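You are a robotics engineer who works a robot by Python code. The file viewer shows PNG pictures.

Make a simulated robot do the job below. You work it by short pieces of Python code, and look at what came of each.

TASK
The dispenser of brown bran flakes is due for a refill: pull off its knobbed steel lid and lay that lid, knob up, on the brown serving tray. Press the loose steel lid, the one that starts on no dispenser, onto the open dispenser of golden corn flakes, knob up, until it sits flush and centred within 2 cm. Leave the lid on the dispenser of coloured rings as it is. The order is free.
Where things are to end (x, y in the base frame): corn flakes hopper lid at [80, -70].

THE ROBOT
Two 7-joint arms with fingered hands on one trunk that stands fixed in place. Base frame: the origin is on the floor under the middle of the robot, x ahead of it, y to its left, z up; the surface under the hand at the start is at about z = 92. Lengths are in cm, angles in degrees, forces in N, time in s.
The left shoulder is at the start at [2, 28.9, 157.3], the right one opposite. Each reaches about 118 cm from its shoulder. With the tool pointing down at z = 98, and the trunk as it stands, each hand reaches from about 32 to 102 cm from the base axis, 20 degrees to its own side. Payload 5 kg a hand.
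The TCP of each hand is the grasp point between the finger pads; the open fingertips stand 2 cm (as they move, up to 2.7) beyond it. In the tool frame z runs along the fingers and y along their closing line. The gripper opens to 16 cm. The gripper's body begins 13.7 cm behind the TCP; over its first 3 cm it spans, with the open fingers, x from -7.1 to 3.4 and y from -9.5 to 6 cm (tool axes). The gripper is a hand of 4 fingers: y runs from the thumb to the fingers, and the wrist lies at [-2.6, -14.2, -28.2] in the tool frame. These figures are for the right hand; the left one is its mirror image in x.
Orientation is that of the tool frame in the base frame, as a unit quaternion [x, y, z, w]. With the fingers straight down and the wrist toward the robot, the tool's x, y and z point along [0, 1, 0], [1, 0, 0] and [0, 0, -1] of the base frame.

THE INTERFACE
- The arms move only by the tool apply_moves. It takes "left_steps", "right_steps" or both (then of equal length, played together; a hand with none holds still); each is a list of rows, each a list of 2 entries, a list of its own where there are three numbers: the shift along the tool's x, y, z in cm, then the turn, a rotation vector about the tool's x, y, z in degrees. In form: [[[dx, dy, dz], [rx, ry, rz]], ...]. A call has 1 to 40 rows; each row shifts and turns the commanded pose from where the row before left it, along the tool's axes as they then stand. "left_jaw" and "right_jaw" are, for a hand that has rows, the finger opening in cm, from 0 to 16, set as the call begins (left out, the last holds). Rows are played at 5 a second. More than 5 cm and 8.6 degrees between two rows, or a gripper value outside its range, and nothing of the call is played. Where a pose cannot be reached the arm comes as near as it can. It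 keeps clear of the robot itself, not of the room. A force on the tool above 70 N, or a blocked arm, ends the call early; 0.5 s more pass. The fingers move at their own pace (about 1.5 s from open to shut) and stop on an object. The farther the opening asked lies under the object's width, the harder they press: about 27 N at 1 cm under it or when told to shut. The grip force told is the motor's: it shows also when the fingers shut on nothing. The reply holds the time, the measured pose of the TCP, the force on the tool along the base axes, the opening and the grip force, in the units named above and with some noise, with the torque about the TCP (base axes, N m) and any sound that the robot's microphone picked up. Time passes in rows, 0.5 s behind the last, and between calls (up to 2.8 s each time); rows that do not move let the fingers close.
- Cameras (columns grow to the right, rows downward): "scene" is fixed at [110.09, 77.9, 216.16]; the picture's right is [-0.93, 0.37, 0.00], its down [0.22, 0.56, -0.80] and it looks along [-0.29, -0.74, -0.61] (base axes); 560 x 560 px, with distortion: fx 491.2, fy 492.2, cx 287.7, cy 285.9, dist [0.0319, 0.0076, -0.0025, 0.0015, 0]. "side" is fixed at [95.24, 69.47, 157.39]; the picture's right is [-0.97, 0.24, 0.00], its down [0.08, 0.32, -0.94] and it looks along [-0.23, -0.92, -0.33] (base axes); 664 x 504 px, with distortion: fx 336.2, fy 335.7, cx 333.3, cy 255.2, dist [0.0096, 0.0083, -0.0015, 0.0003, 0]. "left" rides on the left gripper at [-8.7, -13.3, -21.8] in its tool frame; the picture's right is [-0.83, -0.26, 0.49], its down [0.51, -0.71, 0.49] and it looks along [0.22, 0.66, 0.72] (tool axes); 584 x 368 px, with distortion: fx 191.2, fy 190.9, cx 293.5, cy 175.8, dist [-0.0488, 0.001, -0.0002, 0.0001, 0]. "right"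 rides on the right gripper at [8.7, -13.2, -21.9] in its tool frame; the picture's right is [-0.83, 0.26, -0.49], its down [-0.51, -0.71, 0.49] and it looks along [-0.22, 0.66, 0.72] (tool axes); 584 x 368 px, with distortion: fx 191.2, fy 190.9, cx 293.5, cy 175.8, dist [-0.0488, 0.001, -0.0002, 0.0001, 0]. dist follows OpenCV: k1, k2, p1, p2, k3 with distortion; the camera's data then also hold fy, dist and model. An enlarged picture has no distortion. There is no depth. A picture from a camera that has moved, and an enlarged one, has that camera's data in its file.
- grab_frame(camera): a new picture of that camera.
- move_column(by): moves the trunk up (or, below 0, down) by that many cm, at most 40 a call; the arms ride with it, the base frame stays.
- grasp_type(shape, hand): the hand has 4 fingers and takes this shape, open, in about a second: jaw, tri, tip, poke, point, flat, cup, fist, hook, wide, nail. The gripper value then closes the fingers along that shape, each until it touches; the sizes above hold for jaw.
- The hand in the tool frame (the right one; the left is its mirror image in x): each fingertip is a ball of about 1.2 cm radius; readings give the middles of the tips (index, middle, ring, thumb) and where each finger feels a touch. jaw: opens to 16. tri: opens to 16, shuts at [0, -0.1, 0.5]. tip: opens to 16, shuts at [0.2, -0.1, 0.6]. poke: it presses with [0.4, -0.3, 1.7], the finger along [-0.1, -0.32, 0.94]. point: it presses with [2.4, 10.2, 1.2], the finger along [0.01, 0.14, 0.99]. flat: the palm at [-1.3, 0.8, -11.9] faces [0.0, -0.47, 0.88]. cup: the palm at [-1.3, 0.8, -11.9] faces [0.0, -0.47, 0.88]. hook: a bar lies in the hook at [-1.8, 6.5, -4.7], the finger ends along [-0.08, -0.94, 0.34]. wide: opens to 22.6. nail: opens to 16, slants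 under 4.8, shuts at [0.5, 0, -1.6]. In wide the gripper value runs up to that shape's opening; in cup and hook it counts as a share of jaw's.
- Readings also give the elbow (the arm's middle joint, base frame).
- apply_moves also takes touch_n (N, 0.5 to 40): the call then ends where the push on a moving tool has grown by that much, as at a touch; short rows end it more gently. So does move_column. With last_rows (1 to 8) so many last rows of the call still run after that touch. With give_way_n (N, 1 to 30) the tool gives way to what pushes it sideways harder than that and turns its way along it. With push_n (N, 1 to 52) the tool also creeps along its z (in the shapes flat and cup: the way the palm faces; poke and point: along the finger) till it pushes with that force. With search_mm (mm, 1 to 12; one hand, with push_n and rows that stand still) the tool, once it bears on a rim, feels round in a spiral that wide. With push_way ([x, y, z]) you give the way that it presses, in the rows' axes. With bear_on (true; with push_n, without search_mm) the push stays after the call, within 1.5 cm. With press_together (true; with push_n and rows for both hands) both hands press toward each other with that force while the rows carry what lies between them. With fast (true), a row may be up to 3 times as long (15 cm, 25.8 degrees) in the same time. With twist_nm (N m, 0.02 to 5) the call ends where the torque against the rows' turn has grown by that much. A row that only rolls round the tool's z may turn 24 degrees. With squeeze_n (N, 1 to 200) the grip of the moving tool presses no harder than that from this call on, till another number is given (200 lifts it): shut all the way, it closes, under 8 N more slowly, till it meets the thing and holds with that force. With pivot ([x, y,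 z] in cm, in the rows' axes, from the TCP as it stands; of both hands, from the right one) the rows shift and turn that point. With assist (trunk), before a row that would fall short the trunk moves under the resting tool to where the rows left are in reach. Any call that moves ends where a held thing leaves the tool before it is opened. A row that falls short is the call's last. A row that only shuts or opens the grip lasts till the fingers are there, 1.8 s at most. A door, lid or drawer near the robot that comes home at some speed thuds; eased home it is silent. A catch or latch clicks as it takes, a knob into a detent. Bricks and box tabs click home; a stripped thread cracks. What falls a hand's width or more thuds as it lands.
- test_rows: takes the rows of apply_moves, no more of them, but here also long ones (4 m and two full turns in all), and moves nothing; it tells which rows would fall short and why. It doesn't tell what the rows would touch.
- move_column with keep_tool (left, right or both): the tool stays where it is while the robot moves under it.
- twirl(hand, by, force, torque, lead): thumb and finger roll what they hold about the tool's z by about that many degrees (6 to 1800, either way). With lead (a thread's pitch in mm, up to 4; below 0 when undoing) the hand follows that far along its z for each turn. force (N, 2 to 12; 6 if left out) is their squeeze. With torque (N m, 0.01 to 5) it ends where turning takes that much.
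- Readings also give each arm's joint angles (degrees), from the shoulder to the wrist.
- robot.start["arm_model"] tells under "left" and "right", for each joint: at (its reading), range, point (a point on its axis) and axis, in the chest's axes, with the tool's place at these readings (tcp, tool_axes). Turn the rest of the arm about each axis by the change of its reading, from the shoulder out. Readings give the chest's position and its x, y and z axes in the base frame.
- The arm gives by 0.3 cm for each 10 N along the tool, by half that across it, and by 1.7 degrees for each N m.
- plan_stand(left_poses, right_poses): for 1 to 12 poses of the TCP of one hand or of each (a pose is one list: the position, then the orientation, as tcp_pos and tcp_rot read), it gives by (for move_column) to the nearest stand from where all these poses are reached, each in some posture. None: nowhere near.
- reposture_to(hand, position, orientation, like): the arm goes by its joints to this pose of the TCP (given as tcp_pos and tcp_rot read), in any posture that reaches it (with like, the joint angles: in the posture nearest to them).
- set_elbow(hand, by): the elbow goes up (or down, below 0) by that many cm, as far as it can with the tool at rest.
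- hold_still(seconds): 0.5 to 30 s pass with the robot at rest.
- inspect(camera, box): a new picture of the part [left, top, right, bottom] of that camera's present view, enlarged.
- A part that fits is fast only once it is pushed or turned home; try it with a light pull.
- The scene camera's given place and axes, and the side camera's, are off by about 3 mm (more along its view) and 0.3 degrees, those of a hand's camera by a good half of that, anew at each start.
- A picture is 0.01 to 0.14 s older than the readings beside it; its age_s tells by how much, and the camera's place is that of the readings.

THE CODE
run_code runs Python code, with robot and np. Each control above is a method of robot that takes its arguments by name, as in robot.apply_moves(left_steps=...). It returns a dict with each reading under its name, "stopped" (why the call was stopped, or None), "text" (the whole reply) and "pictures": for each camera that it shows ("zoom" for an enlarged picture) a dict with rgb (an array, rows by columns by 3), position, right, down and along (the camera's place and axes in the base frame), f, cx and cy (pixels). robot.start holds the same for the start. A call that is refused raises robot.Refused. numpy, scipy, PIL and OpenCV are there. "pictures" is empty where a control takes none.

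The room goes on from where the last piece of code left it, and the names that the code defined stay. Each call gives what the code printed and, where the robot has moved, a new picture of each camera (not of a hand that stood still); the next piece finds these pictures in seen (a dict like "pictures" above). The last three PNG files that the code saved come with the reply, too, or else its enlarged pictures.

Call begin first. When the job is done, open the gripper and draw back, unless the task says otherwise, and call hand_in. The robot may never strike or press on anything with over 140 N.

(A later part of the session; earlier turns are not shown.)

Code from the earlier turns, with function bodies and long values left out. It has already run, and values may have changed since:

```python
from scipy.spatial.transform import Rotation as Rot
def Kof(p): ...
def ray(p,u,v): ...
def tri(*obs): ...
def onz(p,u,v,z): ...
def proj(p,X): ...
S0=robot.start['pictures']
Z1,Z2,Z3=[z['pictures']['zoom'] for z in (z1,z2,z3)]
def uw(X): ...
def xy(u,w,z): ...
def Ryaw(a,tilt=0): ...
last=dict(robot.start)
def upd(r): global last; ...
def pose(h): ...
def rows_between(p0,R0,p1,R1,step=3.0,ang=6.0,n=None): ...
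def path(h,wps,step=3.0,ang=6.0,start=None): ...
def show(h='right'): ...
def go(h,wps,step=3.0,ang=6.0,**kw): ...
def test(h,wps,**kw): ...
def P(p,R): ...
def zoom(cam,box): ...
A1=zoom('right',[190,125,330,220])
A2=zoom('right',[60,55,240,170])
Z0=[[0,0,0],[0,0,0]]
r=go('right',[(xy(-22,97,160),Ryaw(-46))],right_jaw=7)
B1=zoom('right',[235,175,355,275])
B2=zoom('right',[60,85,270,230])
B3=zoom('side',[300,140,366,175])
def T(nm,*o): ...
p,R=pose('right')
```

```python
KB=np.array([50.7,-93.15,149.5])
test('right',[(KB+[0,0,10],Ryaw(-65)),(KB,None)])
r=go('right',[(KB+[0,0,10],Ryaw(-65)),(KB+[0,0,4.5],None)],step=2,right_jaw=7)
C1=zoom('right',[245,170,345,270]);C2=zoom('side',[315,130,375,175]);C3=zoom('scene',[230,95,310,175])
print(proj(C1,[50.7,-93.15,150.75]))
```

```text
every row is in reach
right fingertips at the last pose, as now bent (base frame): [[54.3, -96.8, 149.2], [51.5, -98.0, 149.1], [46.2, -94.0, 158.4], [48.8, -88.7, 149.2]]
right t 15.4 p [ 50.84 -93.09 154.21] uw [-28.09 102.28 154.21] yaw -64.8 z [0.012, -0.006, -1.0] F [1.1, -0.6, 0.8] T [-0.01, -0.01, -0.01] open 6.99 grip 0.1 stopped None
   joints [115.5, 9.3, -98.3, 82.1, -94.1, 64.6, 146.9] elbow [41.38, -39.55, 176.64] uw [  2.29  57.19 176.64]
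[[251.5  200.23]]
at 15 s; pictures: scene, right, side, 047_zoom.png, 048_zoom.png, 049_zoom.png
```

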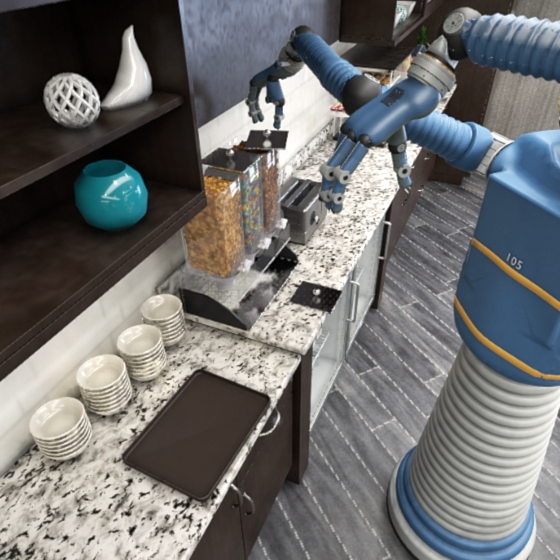

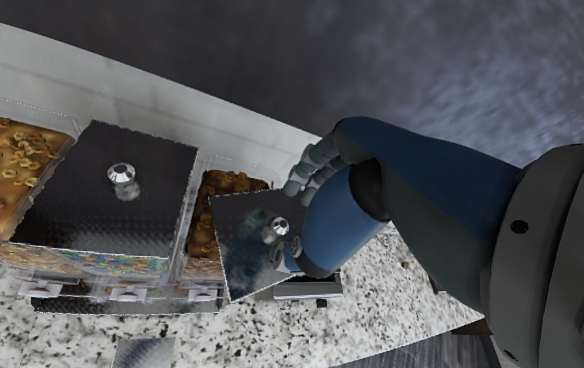

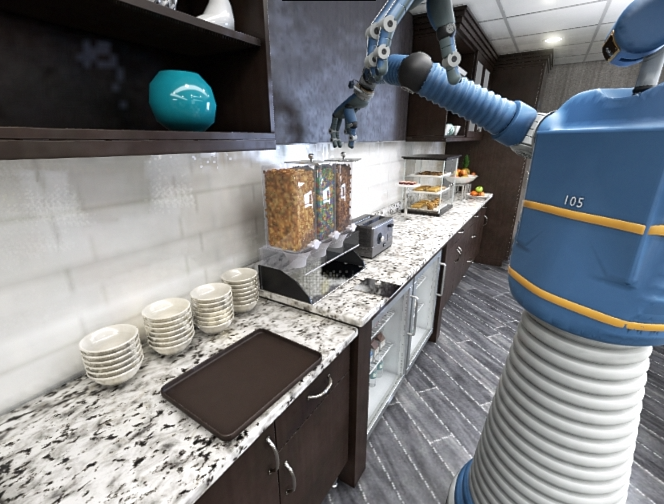

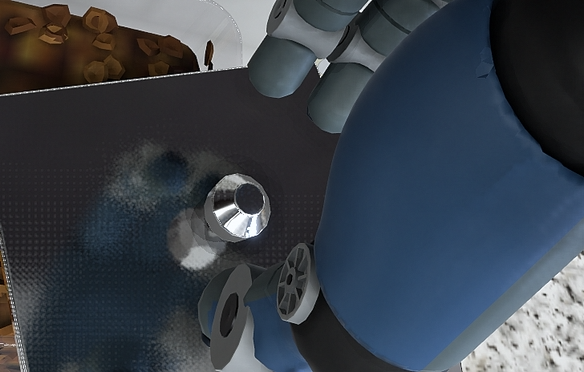

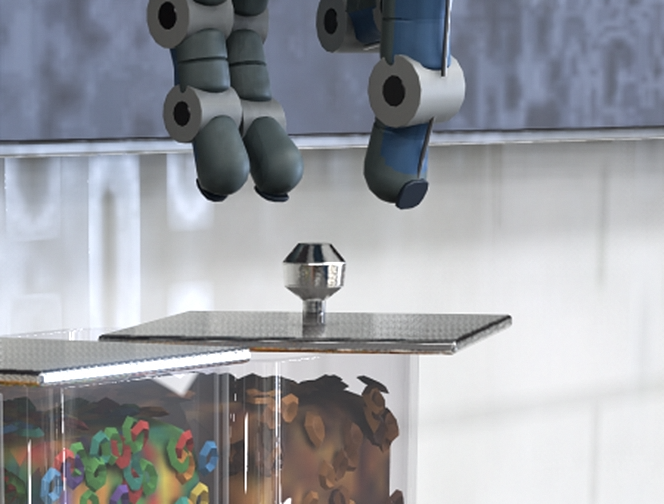

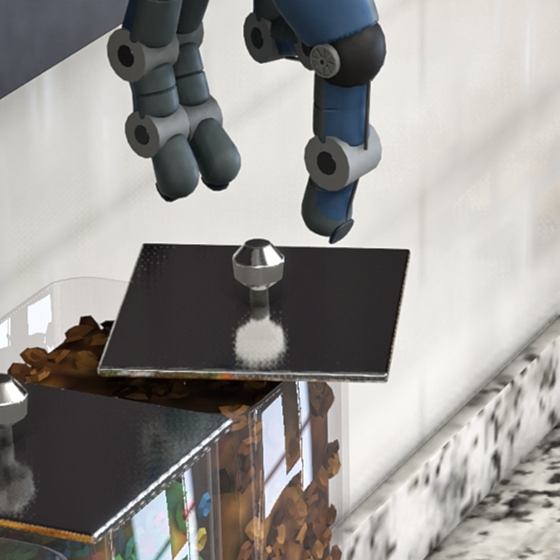

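```python
r=upd(robot.hold_still(seconds=0.6));show()
r=go('right',[(KB+[-0.02,0.03,0.05],Ryaw(-65))],step=0.8,touch_n=3)
r=upd(robot.apply_moves(right_steps=[Z0]*3,right_jaw=4.5));show()
C1=zoom('right',[245,170,345,270]);C2=zoom('side',[315,130,375,175])
print(proj(C1,[50.7,-93.15,150.75]))
```

```text
right t 16.0 p [ 50.89 -93.1  154.18] uw [-28.07 102.32 154.18] yaw -64.8 z [0.01, -0.006, -1.0] F [-0.1, -0.2, -0.9] T [-0.03, -0.02, 0.01] open 6.99 grip 0.0 stopped None
   joints [115.4, 9.4, -98.3, 82.0, -94.2, 64.6, 147.0] elbow [41.18, -39.49, 176.74] uw [  2.19  57.01 176.74]
right t 18.4 p [ 50.55 -93.16 149.41] uw [-28.35 102.13 149.41] yaw -64.8 z [0.002, 0.002, -1.0] F [0.7, 0.1, 0.9] T [0.02, -0.03, -0.01] open 6.99 grip 0.1 stopped None
   joints [113.1, 9.2, -95.4, 85.0, -91.4, 62.0, 144.3] elbow [42.14, -39.54, 174.77] uw [  2.85  57.72 174.77]
right t 20.0 p [ 50.57 -93.12 149.43] uw [-28.31 102.11 149.43] yaw -64.8 z [0.002, 0.002, -1.0] F [0.0, 0.5, 0.1] T [0.04, 0.0, -0.01] open 4.57 grip 0.1 stopped None
   joints [113.1, 9.2, -95.4, 85.0, -91.4, 61.9, 144.3] elbow [41.96, -39.48, 174.73] uw [  2.76  57.55 174.73]
[[302.49 160.05]]
at 20 s; pictures: scene, right, side, 054_zoom.png, 055_zoom.png
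```

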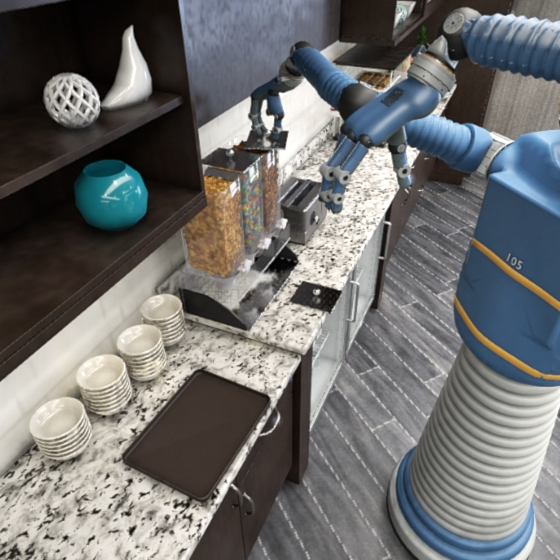

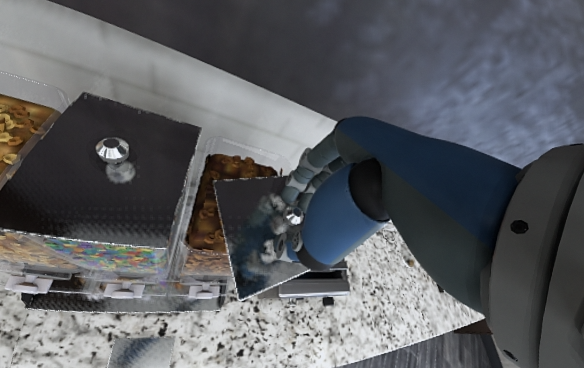

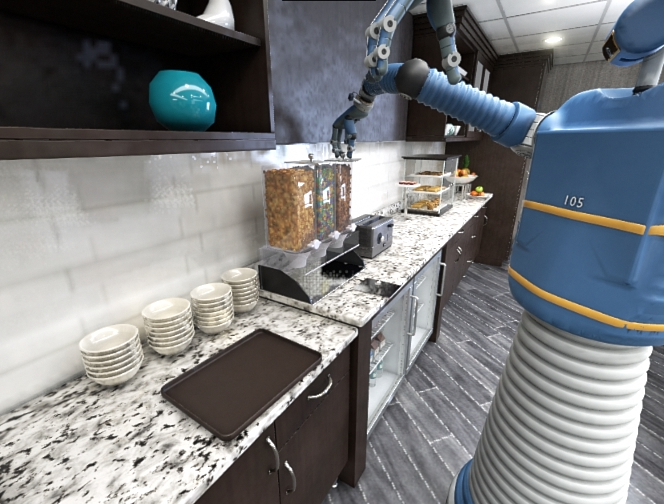

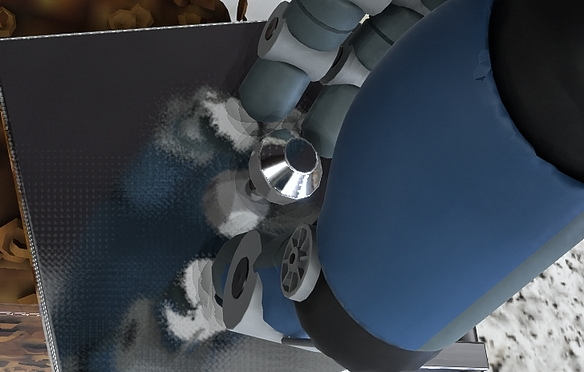

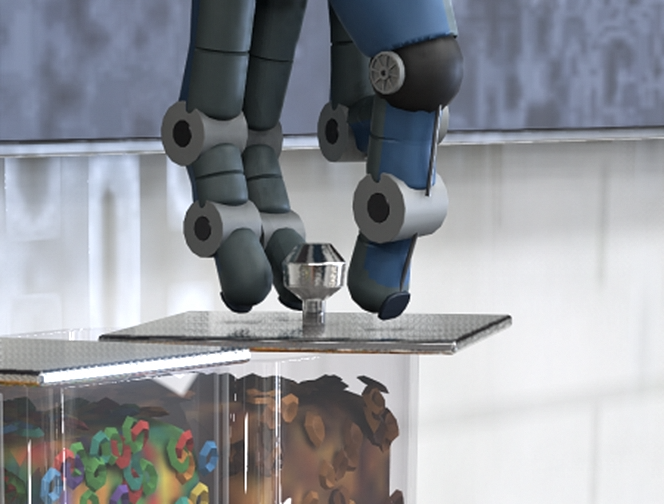

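```python
r=upd(robot.apply_moves(right_steps=[Z0]*6,right_jaw=0,squeeze_n=15));show();print(r['text'])
C1=zoom('right',[245,170,345,270]);C2=zoom('side',[315,130,375,175])
```

```text
right t 22.6 p [ 50.57 -93.12 149.41] uw [-28.31 102.11 149.41] yaw -64.8 z [0.002, 0.0, -1.0] F [0.3, 0.1, 0.3] T [-0.03, -0.03, 0.02] open 1.67 grip 10.9 stopped None
   joints [113.0, 9.1, -95.4, 85.2, -91.4, 61.9, 144.2] elbow [41.96, -39.48, 174.73] uw [  2.76  57.55 174.73]
time_s: 22.6
left_tcp_pos: [59.95, -4.01, 169.53]
left_tcp_rot: [0.707, 0.707, 0.001, -0.001]
left_ft_force: [0.6, -0.6, 0.8]
left_mean force: [-0.09, 0.03, -0.25]
left_ft_torque: [-0.02, 0.01, 0.01]
left_opening: 15.93
left_grasp_force: 0.0
left_shape: jaw
left_fingertips: [[-1.14, 9.1, 0.43], [1.88, 9.15, 0.51], [4.83, 9.28, -0.09], [0.05, -9.23, 0.3]]
left_joint angles: [147.5, 14.1, 71.9, 89.9, 110.1, 77.7, -109.4]
left_elbow: [26.53, 36.74, 193.91]
right_tcp_pos: [50.57, -93.12, 149.41]
right_tcp_rot: [0.976, 0.218, 0.001, 0.0]
right_ft_force: [0.3, 0.1, 0.3]
right_mean force: [0.04, -0.22, 0.11]
right_ft_torque: [-0.03, -0.03, 0.02]
right_opening: 1.67
right_grasp_force: 10.9
right_shape: tri
right_fingertips: [[1.44, 2.09, 0.65], [-1.49, 1.94, 0.66], [-4.5, -0.84, -10.17], [-0.03, -2.18, 0.42]]
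right_touch: [[0.88, 1.17, 0.58], [-0.87, 1.18, 0.49], -, [0.01, -1.11, 0.31]]
right_joint angles: [113.0, 9.1, -95.4, 85.2, -91.4, 61.9, 144.2]
right_elbow: [41.96, -39.48, 174.73]
right joints allow a turn about the tool's z of: [20.0, -100.0]
trunk travel left (down, up): [-57.5, 11.5]
chest position: [1.09, -0.6, 157.22]
chest axes: [[1.0, 0.0, -0.0068], [0.0, 1.0, 0.0039], [0.0068, -0.0039, 1.0]]
at 23 s; pictures: scene, right, side, 058_zoom.png, 059_zoom.png
```

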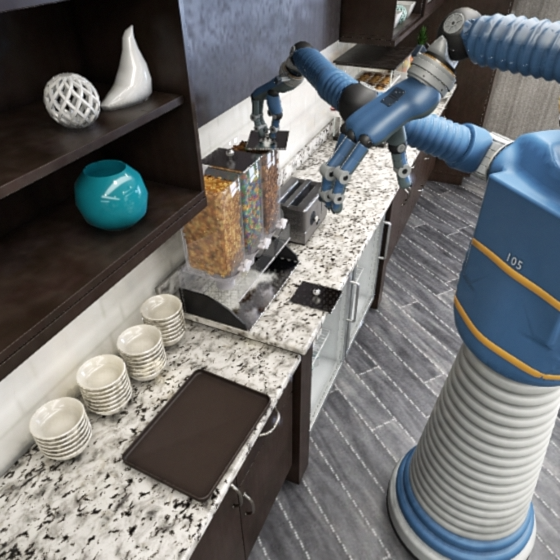

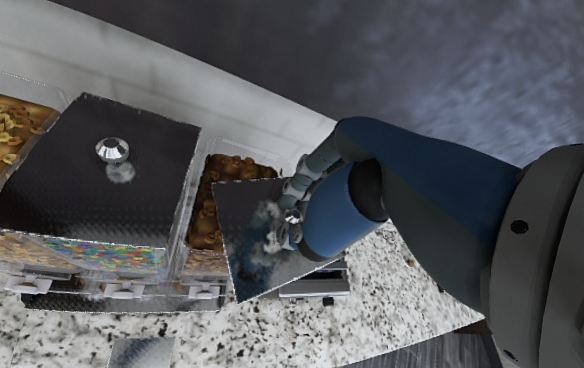

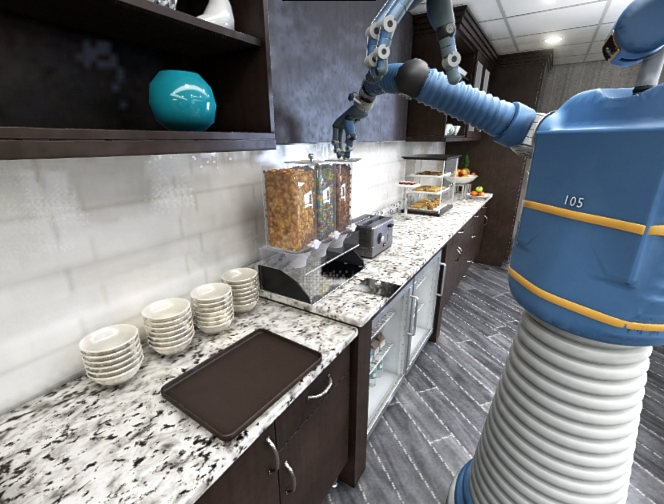

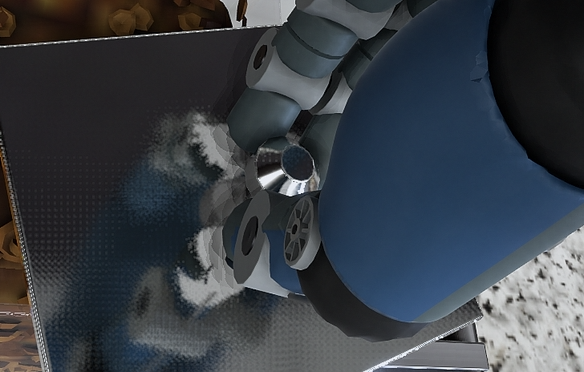

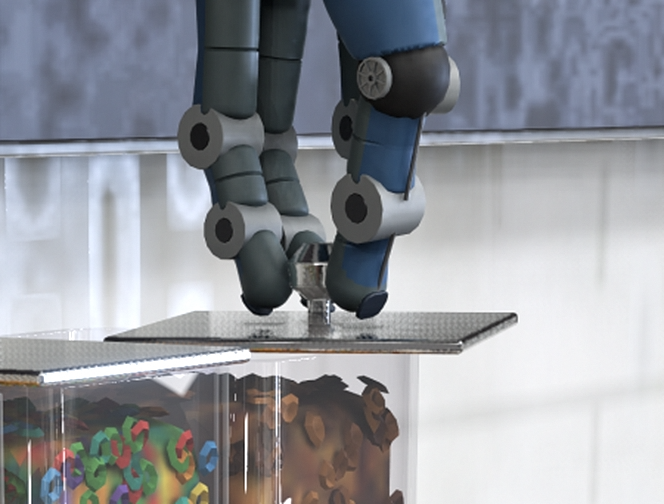

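```python
r=upd(robot.apply_moves(right_steps=[[[0,0,-0.25],[0,0,0]]]*8+[Z0]*4));show();print(r['right_mean force'],r.get('right_touch'),r['right_fingertips'])
C1=zoom('right',[200,160,345,310]);C2=zoom('side',[315,130,375,175])
```

```text
right t 25.1 p [ 50.53 -93.15 151.67] uw [-28.36 102.11 151.67] yaw -64.8 z [0.002, 0.002, -1.0] F [-0.6, 0.8, -2.6] T [0.03, -0.01, 0.0] open 1.58 grip 14.4 stopped None
   joints [114.2, 9.3, -96.7, 83.7, -92.9, 63.2, 145.5] elbow [41.59, -39.31, 175.51] uw [  2.61  57.17 175.51]
[-0.02, 0.05, -1.72] [[0.85, 1.35, 0.48], [-0.88, 1.24, 0.5], None, [0.01, -1.2, 0.26]] [[1.45, 1.96, 0.71], [-1.62, 1.93, 0.61], [-4.52, -0.6, -10.28], [-0.03, -2.18, 0.42]]
at 25 s; pictures: scene, right, side, 062_zoom.png, 063_zoom.png
```

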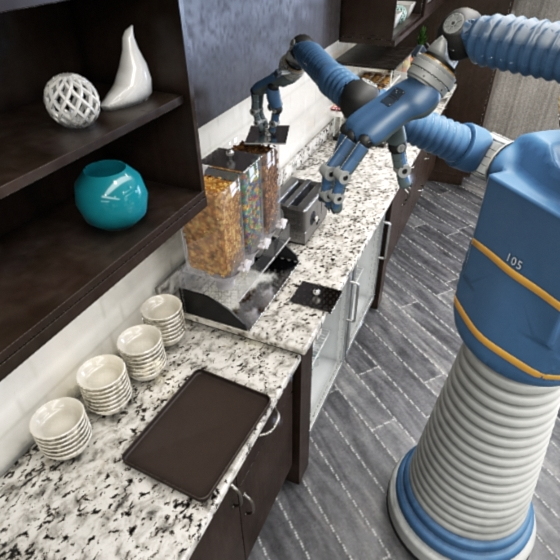

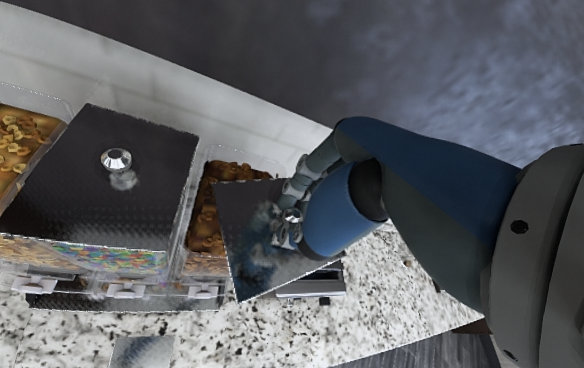

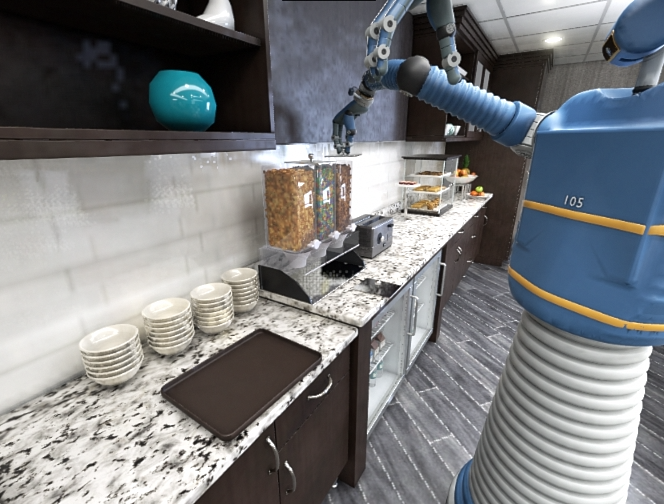

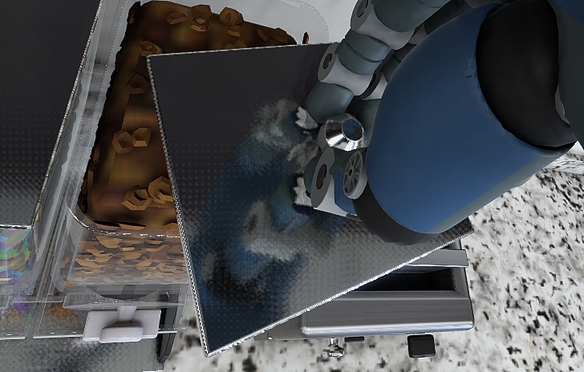

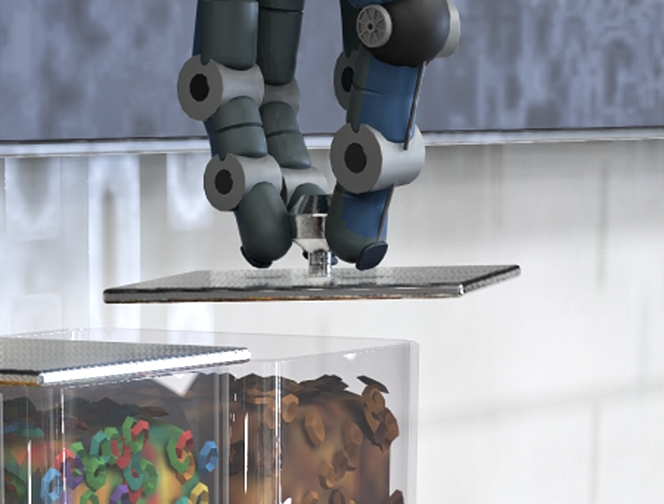

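```python
def grip(): print('   tips',last['right_fingertips'],'touch',last.get('right_touch'),'meanF',last.get('right_mean force'))
r=upd(robot.hold_still(seconds=2));grip()
r=go('right',[(KB+[0,0,7],Ryaw(-65)),(xy(-22,76,156),Ryaw(-55))],step=1.5,ang=3);grip()
test('left',[([48,16,169],Ryaw(0))])
r=go('left',[([48,16,169],Ryaw(0))],step=3)
```

```text
tips [[1.61, 1.83, 0.65], [-1.62, 1.93, 0.61], [-4.52, -0.6, -10.28], [-0.03, -2.18, 0.42]] touch [[0.91, 1.3, 0.5], [-0.97, 1.19, 0.41], None, [-0.01, -1.16, 0.29]] meanF [-0.28, -0.06, -1.63]
right t 32.1 p [ 37.1  -69.8  155.93] uw [-21.8   75.98 155.93] yaw -55.3 z [-0.0, -0.006, -1.0] F [-0.2, 0.2, -1.5] T [0.06, 0.03, 0.0] open 1.66 grip 14.3 stopped None
   joints [123.3, -16.1, -103.9, 123.3, -96.7, 70.2, 118.2] elbow [37.9, -19.88, 182.11] uw [ 13.45  40.63 182.11]
   tips [[1.61, 1.83, 0.65], [-1.62, 1.93, 0.61], [-4.52, -0.6, -10.28], [-0.03, -2.18, 0.42]] touch [[0.91, 1.27, 0.51], [-0.87, 1.19, 0.54], None, [-0.06, -1.07, 0.36]] meanF [-0.28, -0.06, -1.63]
every row is in reach
left fingertips at the last pose, as now bent (base frame): [[56.9, 15.1, 168.5], [57.0, 18.1, 168.4], [57.1, 21.0, 169.0], [38.5, 16.2, 168.7]]
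left t 35.0 p [ 47.78  16.34 169.01] uw [ 45.72  21.44 169.01] yaw 0.0 z [0.0, 0.003, -1.0] F [-0.1, 0.6, 0.2] T [-0.02, -0.06, 0.02] open 15.94 grip 0.1 stopped None
   joints [155.4, 42.4, 74.8, 116.0, 110.3, 85.2, -109.9] elbow [17.6, 56.27, 188.65] uw [ 51.75 -28.25 188.65]
at 35 s; pictures: scene, right, left, side
```

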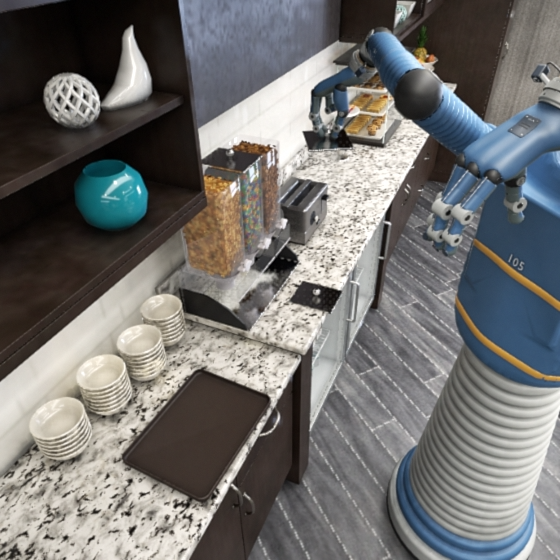

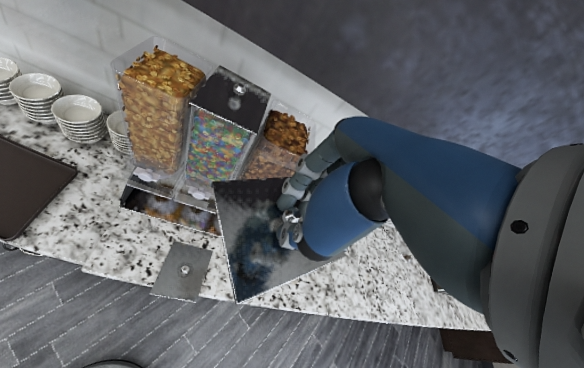

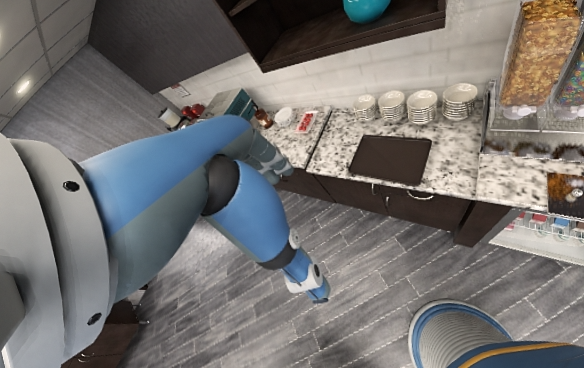

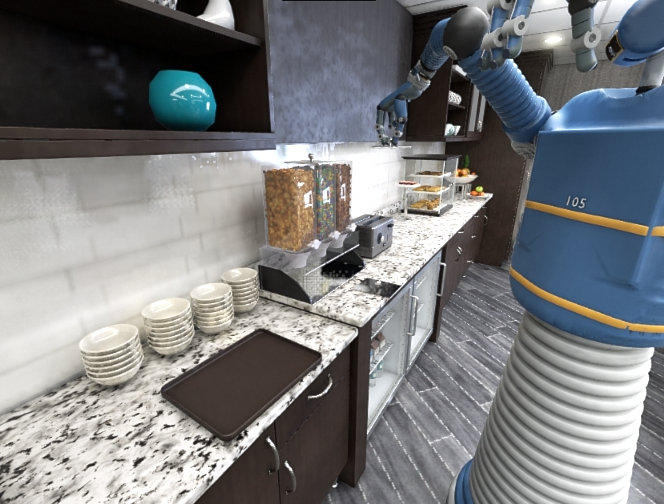

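```python
test('right',[(xy(-15,74,140),Ryaw(-45)),(xy(10,74,137),Ryaw(-25)),(xy(35,74,135),Ryaw(-5)),(xy(52,82,133),Ryaw(2)),(xy(52,82,124),Ryaw(2))],step=5)
```

```text
every row is in reach
right fingertips at the last pose, as now bent (base frame): [[96.2, -21.4, 123.1], [96.3, -24.6, 123.1], [93.9, -27.5, 134.1], [92.1, -23.1, 123.3]]
at 35 s; pictures: scene, side
```

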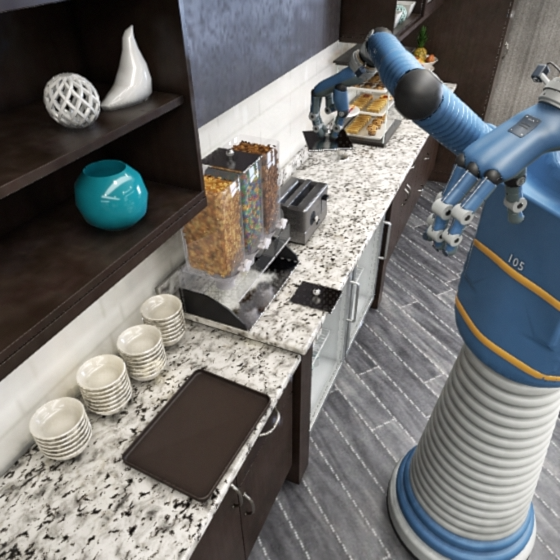

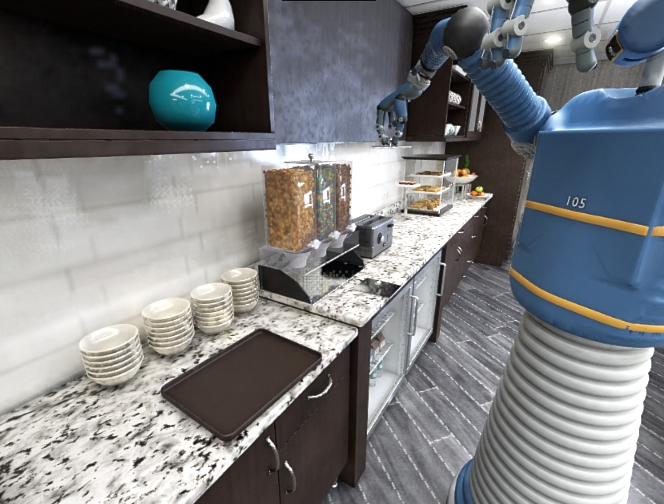

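```python
r=go('right',[(xy(-15,74,143),Ryaw(-45)),(xy(12,74,140),Ryaw(-25))],step=2,ang=3);grip()
r=upd(robot.move_column(by=-32));show();grip();print(r['trunk travel left (down, up)'])
```

```text
right t 40.4 p [ 59.95 -44.81 139.97] uw [ 12.    73.88 139.97] yaw -24.9 z [-0.004, -0.009, -1.0] F [-0.2, -0.2, -2.1] T [0.02, -0.02, 0.02] open 1.54 grip 14.9 stopped None
   joints [60.4, -23.9, -142.4, 124.7, -51.2, 111.8, 139.0] elbow [39.81, -12.67, 138.97] uw [ 19.84  36.77 138.97]
   tips [[1.52, 2.03, 0.5], [-1.41, 1.94, 0.61], [-4.52, -0.6, -10.28], [-0.03, -2.18, 0.42]] touch [[0.77, 1.34, 0.49], [-0.9, 1.21, 0.46], None, [-0.11, -1.08, 0.28]] meanF [-0.28, -0.06, -1.63]
right t 44.8 p [ 59.99 -44.92 108.06] uw [ 11.95  73.99 108.06] yaw -24.9 z [-0.001, 0.002, -1.0] F [0.4, 1.3, -2.0] T [0.01, 0.0, 0.02] open 1.54 grip 15.6 stopped None
   joints [60.0, -23.5, -142.4, 124.5, -50.3, 112.1, 139.7] elbow [39.51, -12.89, 106.87] uw [ 19.47  36.72 106.87]
   tips [[1.52, 2.03, 0.5], [-1.41, 1.94, 0.61], [-4.52, -0.6, -10.28], [-0.03, -2.18, 0.42]] touch [[0.83, 1.33, 0.58], [-0.86, 1.16, 0.55], None, [-0.04, -1.1, 0.5]] meanF [-0.28, -0.06, -1.63]
[-25.5, 43.5]
at 45 s; pictures: scene, right, left, side
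```

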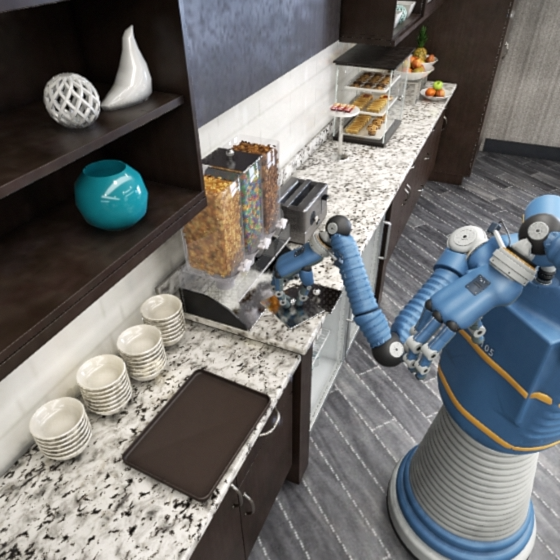

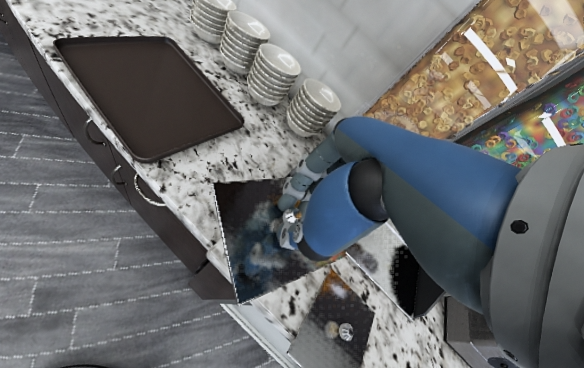

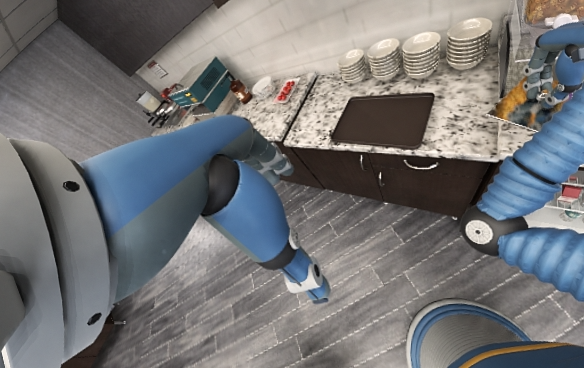

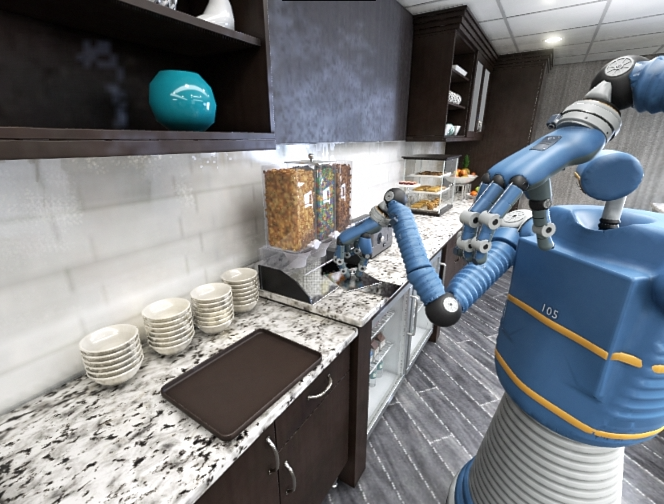

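```python
for a,b,c in [((198,367),(260,328),(247,125)),((273,399),(324,355),(141,165)),((204,503),(226,442),(52,39)),((121,458),(159,389),(167,36))]:
    T('tray',(seen['scene'],*a),(seen['side'],*b),(seen['right'],*c))
test('right',[(xy(35,75,104),Ryaw(-8)),(xy(53,82.5,100),Ryaw(1)),(xy(53,82.5,91),None)],step=4)
r=go('right',[(xy(35,75,104),Ryaw(-8)),(xy(53,82.5,100),Ryaw(1))],step=1.8,ang=3);grip()
```

```text
tray [ 95.43 -44.27  89.38] uw [37.89 98.14 89.38] [0.45, 0.13, 0.54]
tray [ 75.75 -22.16  89.28] uw [39.1  68.56 89.28] [0.32, 0.27, 0.15]
tray [105.42   4.52  89.41] uw [78.97 69.98 89.41] [0.08, 0.26, 0.18]
tray [124.24 -16.86  90.26] uw [77.66 98.43 90.26] [0.36, 0.23, 0.49]
right hand would fall short: row 2, 3, 4, 5, 6 (row 2: joint 2, 3 at its end (1 is at the shoulder); short by 1.1 cm and 1.0 degrees; another posture of the arm reaches the last pose; with assist the robot looks for a place from which the rows are in reach)
right fingertips at the last pose, as now bent (base frame): [[97.5, -21.3, 90.2], [97.4, -24.3, 90.2], [95.0, -27.3, 101.1], [93.3, -22.8, 90.4]]
right t 47.2 p [ 65.08 -41.01 106.7 ] uw [ 18.33  74.71 106.7 ] yaw -20.1 z [-0.003, 0.005, -1.0] F [-0.4, -0.5, -1.6] T [0.04, 0.0, 0.01] open 1.61 grip 15.2 stopped None
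   joints [56.9, -23.2, -146.6, 118.5, -44.4, 111.1, 145.8] elbow [38.57, -13.13, 104.85] uw [ 18.62  36.24 104.85]
   tips [[1.46, 1.92, 0.55], [-1.59, 1.91, 0.52], [-4.52, -0.6, -10.28], [-0.03, -2.18, 0.42]] touch [[0.81, 1.28, 0.47], [-1.03, 1.14, 0.46], None, [-0.14, -1.12, 0.32]] meanF [-0.28, -0.06, -1.63]
at 47 s; pictures: scene, right, side
```

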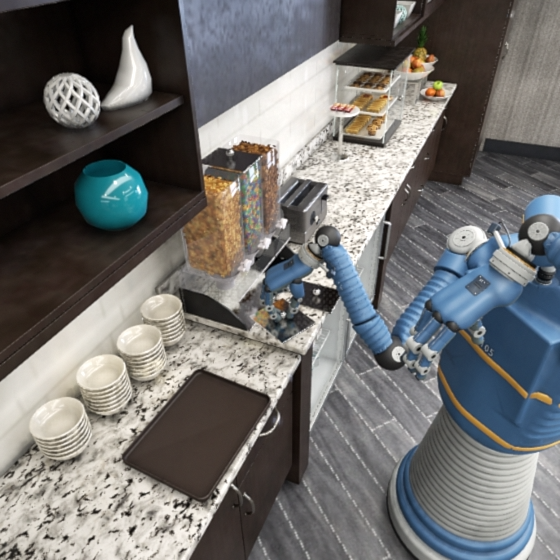

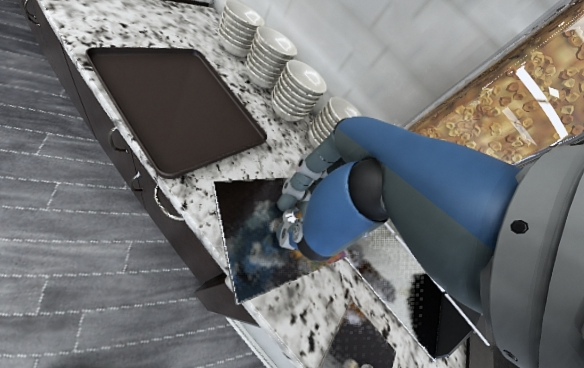

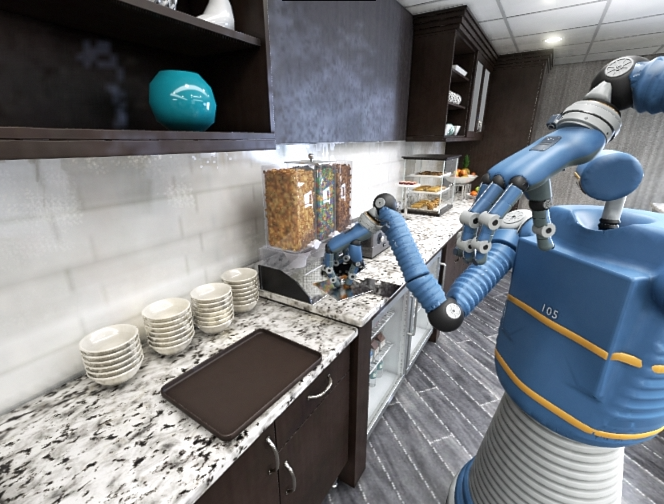

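```python
from scipy.optimize import least_squares
AM=robot.start['arm_model']
def fk(h,q,chest=None):
    m=AM[h];R=np.eye(3);t=np.zeros(3);pts=[]
    for i in range(7):
        pt=np.array(m['point'][i]);ax=np.array(m['axis'][i]);ax=ax/np.linalg.norm(ax)
        pts.append(R@pt+t)
        Ri=Rot.from_rotvec(ax*np.radians(q[i]-m['at'][i])).as_matrix()
        t=R@(pt-Ri@pt)+t;R=R@Ri
    tcp=R@np.array(m['tcp'])+t;Rt=R@np.array(m['tool_axes']).T
    cp=np.array(last['chest position']) if chest is None else np.array(chest);C=np.array(last['chest axes']).T
    return C@tcp+cp,C@Rt,np.array([C@p+cp for p in pts])
p,R,pts=fk('right',last['right_joint angles']);print(p,R,pts,last['right_tcp_pos'])
LO,HI=np.array(AM['right']['range']).T
def ik(h,p,R,q0,chest=None,fix=None,reg=0.002):
    def f(q):
        pp,RR,_=fk(h,q,chest);e=[pp-p,np.degrees(Rot.from_matrix(RR.T@R.as_matrix()).as_rotvec())*0.5,reg*(q-q0)]
        if fix: e.append([q[fix[0]]-fix[1]])
        return np.concatenate(e)
    s=least_squares(f,np.clip(q0,LO+.01,HI-.01),bounds=(LO,HI));return s.x,np.linalg.norm(s.fun[:6])
q=np.array(last['right_joint angles'])
for nm,(pp,RR) in [('here',pose('right')),('tray',(xy(53,82.5,92),Ryaw(1)))]:
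    print(nm)
    for j3 in range(-145,146,15):
        best=None
        for q0 in (q,np.array([100,10,-90,80,-90,60,110.]),np.array([60,30,0,60,0,60,0.]),np.array([100,20,70,60,110,70,-110.])):
            q0=q0.copy();q0[2]=j3
            s,e=ik('right',pp,RR,q0,fix=(2,j3))
            if e<0.3 and abs(s[2]-j3)<1: print(j3,s.round(0),'elbow',fk('right',s)[2][3].round(0));break
```

```text
[ 64.38 -40.53 107.44] [[ 0.34  0.94  0.  ]
 [ 0.94 -0.34 -0.  ]
 [ 0.    0.   -1.  ]] [[  2.03 -20.18 125.65]
 [  2.03 -28.27 125.69]
 [ 12.35 -23.01 118.91]
 [ 38.64 -12.49 105.12]
 [ 44.6  -20.45 114.48]
 [ 50.05 -38.12 135.61]
 [ 53.17 -39.26 131.21]] [65.08, -41.01, 106.7]
here
-145 [  57.  -23. -145.  117.  -44.  110.  146.] elbow [ 39. -13. 105.]
-25 [150. -13. -25. 117. -93.  17. 111.] elbow [ 26. -19. 162.]
-10 [157.   7. -10. 117. -72.  -7.  77.] elbow [ 23. -34. 165.]
5 [158.  28.   5. 117.  86.  30. -93.] elbow [ 20. -49. 161.]
20 [153.  45.  20. 117.  79.  48. -97.] elbow [ 20. -59. 153.]
35 [ 144.   56.   35.  117. -106.  -61.   80.] elbow [ 20. -64. 146.]
50 [ 133.   62.   50.  117. -109.  -69.   77.] elbow [ 21. -66. 140.]
65 [ 122.   65.   65.  117. -112.  -75.   74.] elbow [ 21. -68. 136.]
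80 [ 109.   67.   80.  117. -114.  -81.   72.] elbow [ 22. -68. 132.]
95 [  97.   67.   95.  117. -117.  -85.   70.] elbow [ 22. -68. 128.]
110 [  84.   66.  110.  117. -120.  -90.   67.] elbow [ 23. -68. 125.]
125 [  72.   63.  125.  117.   57.   96. -116.] elbow [ 24. -67. 121.]
140 [  61.   58.  140.  117.   52.  102. -121.] elbow [ 25. -65. 116.]
tray
-145 [  65.  -18. -145.   55.  -30.   73.  163.] elbow [ 42. -16. 110.]
-130 [  70.  -23. -130.   55.  -41.   69.  157.] elbow [ 42. -13. 113.]
-40 [ 106.  -20.  -40.   55. -108.   33.  144.] elbow [ 44. -15. 135.]
-25 [ 110.  -14.  -25.   55. -128.   26.  151.] elbow [ 44. -19. 138.]
-10 [ 112.   -7.  -10.   55. -156.   21.  166.] elbow [ 44. -23. 139.]
5 [112.   0.   5.  55. -12. -21.   9.] elbow [ 45. -28. 140.]
20 [111.   7.  20.  55. -43. -24.  27.] elbow [ 45. -33. 138.]
35 [108.  14.  35.  55. -66. -31.  37.] elbow [ 45. -37. 136.]
50 [103.  19.  50.  55. -82. -38.  41.] elbow [ 45. -40. 133.]
65 [ 97.  22.  65.  55. -95. -45.  41.] elbow [ 44. -42. 129.]
80 [  91.   24.   80.   55. -106.  -51.   39.] elbow [ 44. -43. 126.]
95 [  84.   24.   95.   55. -117.  -57.   36.] elbow [ 44. -44. 122.]
110 [  77.   23.  110.   55. -127.  -63.   32.] elbow [ 44. -43. 118.]
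125 [  71.   20.  125.   55.   43.   68. -153.] elbow [ 43. -41. 114.]
140 [  66.   16.  140.   55.   32.   72. -159.] elbow [ 43. -38. 110.]
at 47 s; pictures: none, as the robot has not moved
```

```python
def ok(h,wps,step=2,ang=3):
    rows=path(h,wps,step,ang)
    if len(rows)>40: rows=path(h,wps,step*2,ang*2)
    t=robot.test_rows(**{h+'_steps':rows})['text'];print(len(rows),t.split('\n')[0]);return t.startswith('every row')
c1=[(xy(28,82,104),Ryaw(-10)),(xy(40,84,100),Ryaw(0)),(xy(53,82.5,98),Ryaw(1)),(xy(53,82.5,91),None)]
c2=[(xy(22,79,104),Ryaw(-5)),(xy(35,83,100),Ryaw(10)),(xy(53,82.5,98),Ryaw(5)),(xy(53,82.5,91),None)]
c3=[(xy(22,80,102),Ryaw(-15)),(xy(35,85,99),Ryaw(-5)),(xy(52,84,97),Ryaw(1)),(xy(52,84,91),None)]
for c in (c1,c2,c3): ok('right',c)
```

```text
25 every row is in reach
28 every row is in reach
24 every row is in reach
at 47 s; pictures: scene, side
```

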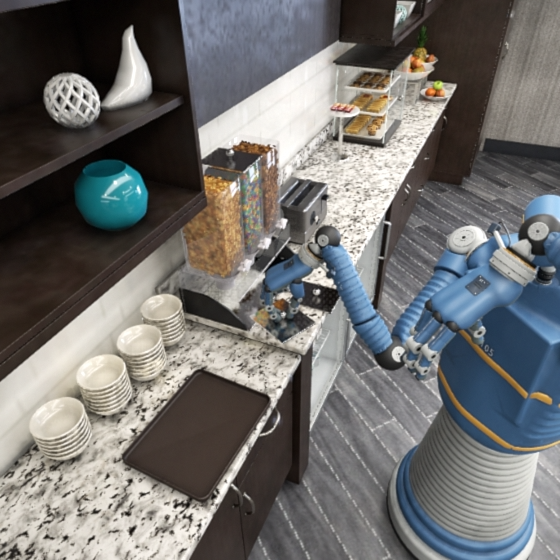

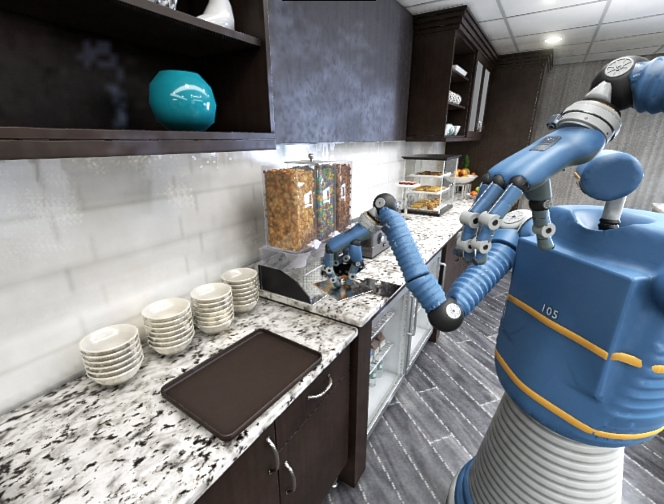

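```python
T('tip',(S0['scene'],248,330),(S0['side'],313,303));T('curve',(S0['scene'],212,297),(S0['side'],284,272));T('back',(S0['scene'],183,289),(S0['side'],259,265))
c=[(xy(29,82,106),Ryaw(-8)),(xy(40,84,101),Ryaw(0)),(xy(53,83,97),Ryaw(1))]
if ok('right',c,1.6,3):
    r=go('right',c,step=1.6,ang=3);grip()
```

```text
tip [ 73.93 -53.2   92.67] uw [16.22 89.62 92.67] [0.57, 0.57]
curve [ 84.03 -63.85 103.3 ] uw [ 16.09 104.3  103.3 ] [0.4, 0.4]
back [ 93.66 -69.67 105.33] uw [ 18.98 115.17 105.33] [0.0, 0.0]
26 every row is in reach
right t 53.1 p [ 95.76 -22.85  97.08] uw [53.01 82.96 97.08] yaw 1.1 z [0.0, -0.006, -1.0] F [0.8, 1.0, -1.8] T [-0.07, 0.07, 0.02] open 1.61 grip 14.7 stopped None
   joints [72.7, -24.1, -130.9, 57.8, -42.7, 73.4, 156.3] elbow [42.6, -13.08, 115.38] uw [ 21.56  39.   115.38]
   tips [[1.46, 1.92, 0.55], [-1.59, 1.91, 0.52], [-4.52, -0.6, -10.28], [0.08, -2.08, 0.37]] touch [[0.83, 1.34, 0.56], [-1.01, 1.11, 0.48], None, [-0.02, -1.12, 0.32]] meanF [-0.28, -0.06, -1.63]
at 53 s; pictures: scene, right, side
```

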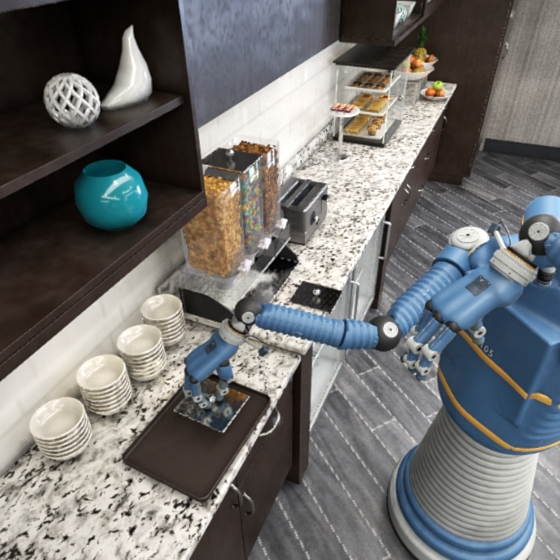

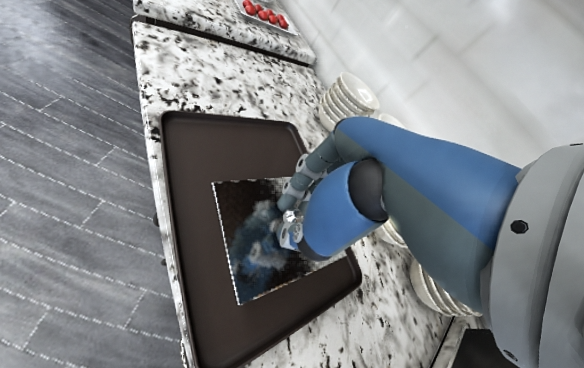

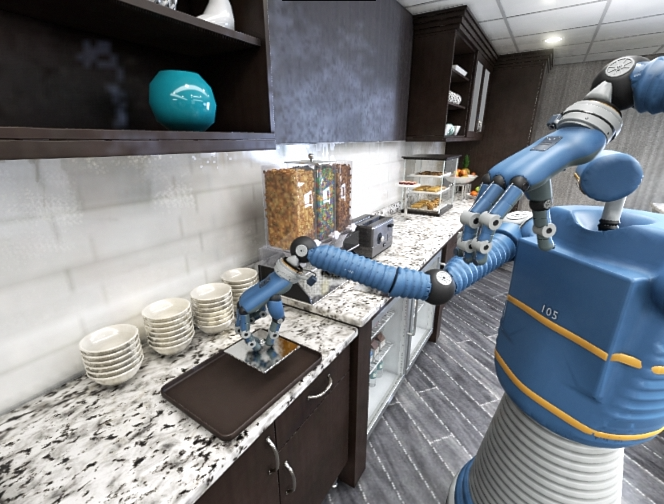

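```python
c=[(xy(54,83.3,93.5),Ryaw(1)),(xy(54,83.3,89),None)]
if ok('right',c,1,3):
    r=go('right',c[:1],step=1);
    r=go('right',c[1:],step=0.25,touch_n=2.5);
    r=upd(robot.hold_still(seconds=1));show();grip()
D1=zoom('side',[200,310,330,410]);D2=zoom('scene',[150,350,280,480])
```

```text
9 every row is in reach
right t 54.4 p [ 96.65 -22.28  93.41] uw [54.05 83.17 93.41] yaw 1.3 z [0.0, 0.0, -1.0] F [0.2, 0.4, -2.9] T [0.0, -0.01, 0.03] open 1.61 grip 15.5 stopped None
   joints [71.6, -23.3, -129.4, 54.5, -42.5, 69.4, 156.8] elbow [42.94, -13.84, 114.48] uw [ 21.27  39.78 114.48]
right t 57.6 p [ 96.67 -22.27  90.76] uw [54.07 83.17 90.76] yaw 1.3 z [0.001, 0.001, -1.0] F [-0.5, 0.6, -0.3] T [0.02, -0.05, 0.0] open 1.62 grip 14.9 stopped stopped in row 14 (right hand): the force on the tool changed by as much as was asked; the commanded pose now lies on the row's line, as far along as the tool got
   joints [70.3, -23.4, -128.2, 53.8, -42.7, 66.9, 156.4] elbow [42.32, -13.85, 113.12] uw [ 20.82  39.36 113.12]
right t 58.6 p [ 96.67 -22.31  90.77] uw [54.04 83.2  90.77] yaw 1.3 z [0.004, -0.001, -1.0] F [0.9, 0.3, -0.4] T [-0.02, -0.05, 0.04] open 1.62 grip 15.0 stopped None
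   joints [70.3, -23.4, -128.1, 53.9, -42.6, 66.9, 156.2] elbow [42.32, -13.85, 113.12] uw [ 20.82  39.36 113.12]
   tips [[1.46, 1.92, 0.55], [-1.59, 1.91, 0.52], [-4.52, -0.6, -10.28], [-0.04, -2.19, 0.45]] touch [[0.84, 1.26, 0.43], [-0.91, 1.25, 0.45], None, [-0.14, -1.14, 0.23]] meanF [0.21, 0.14, -0.16]
at 59 s; pictures: scene, right, side, 089_zoom.png, 090_zoom.png
```

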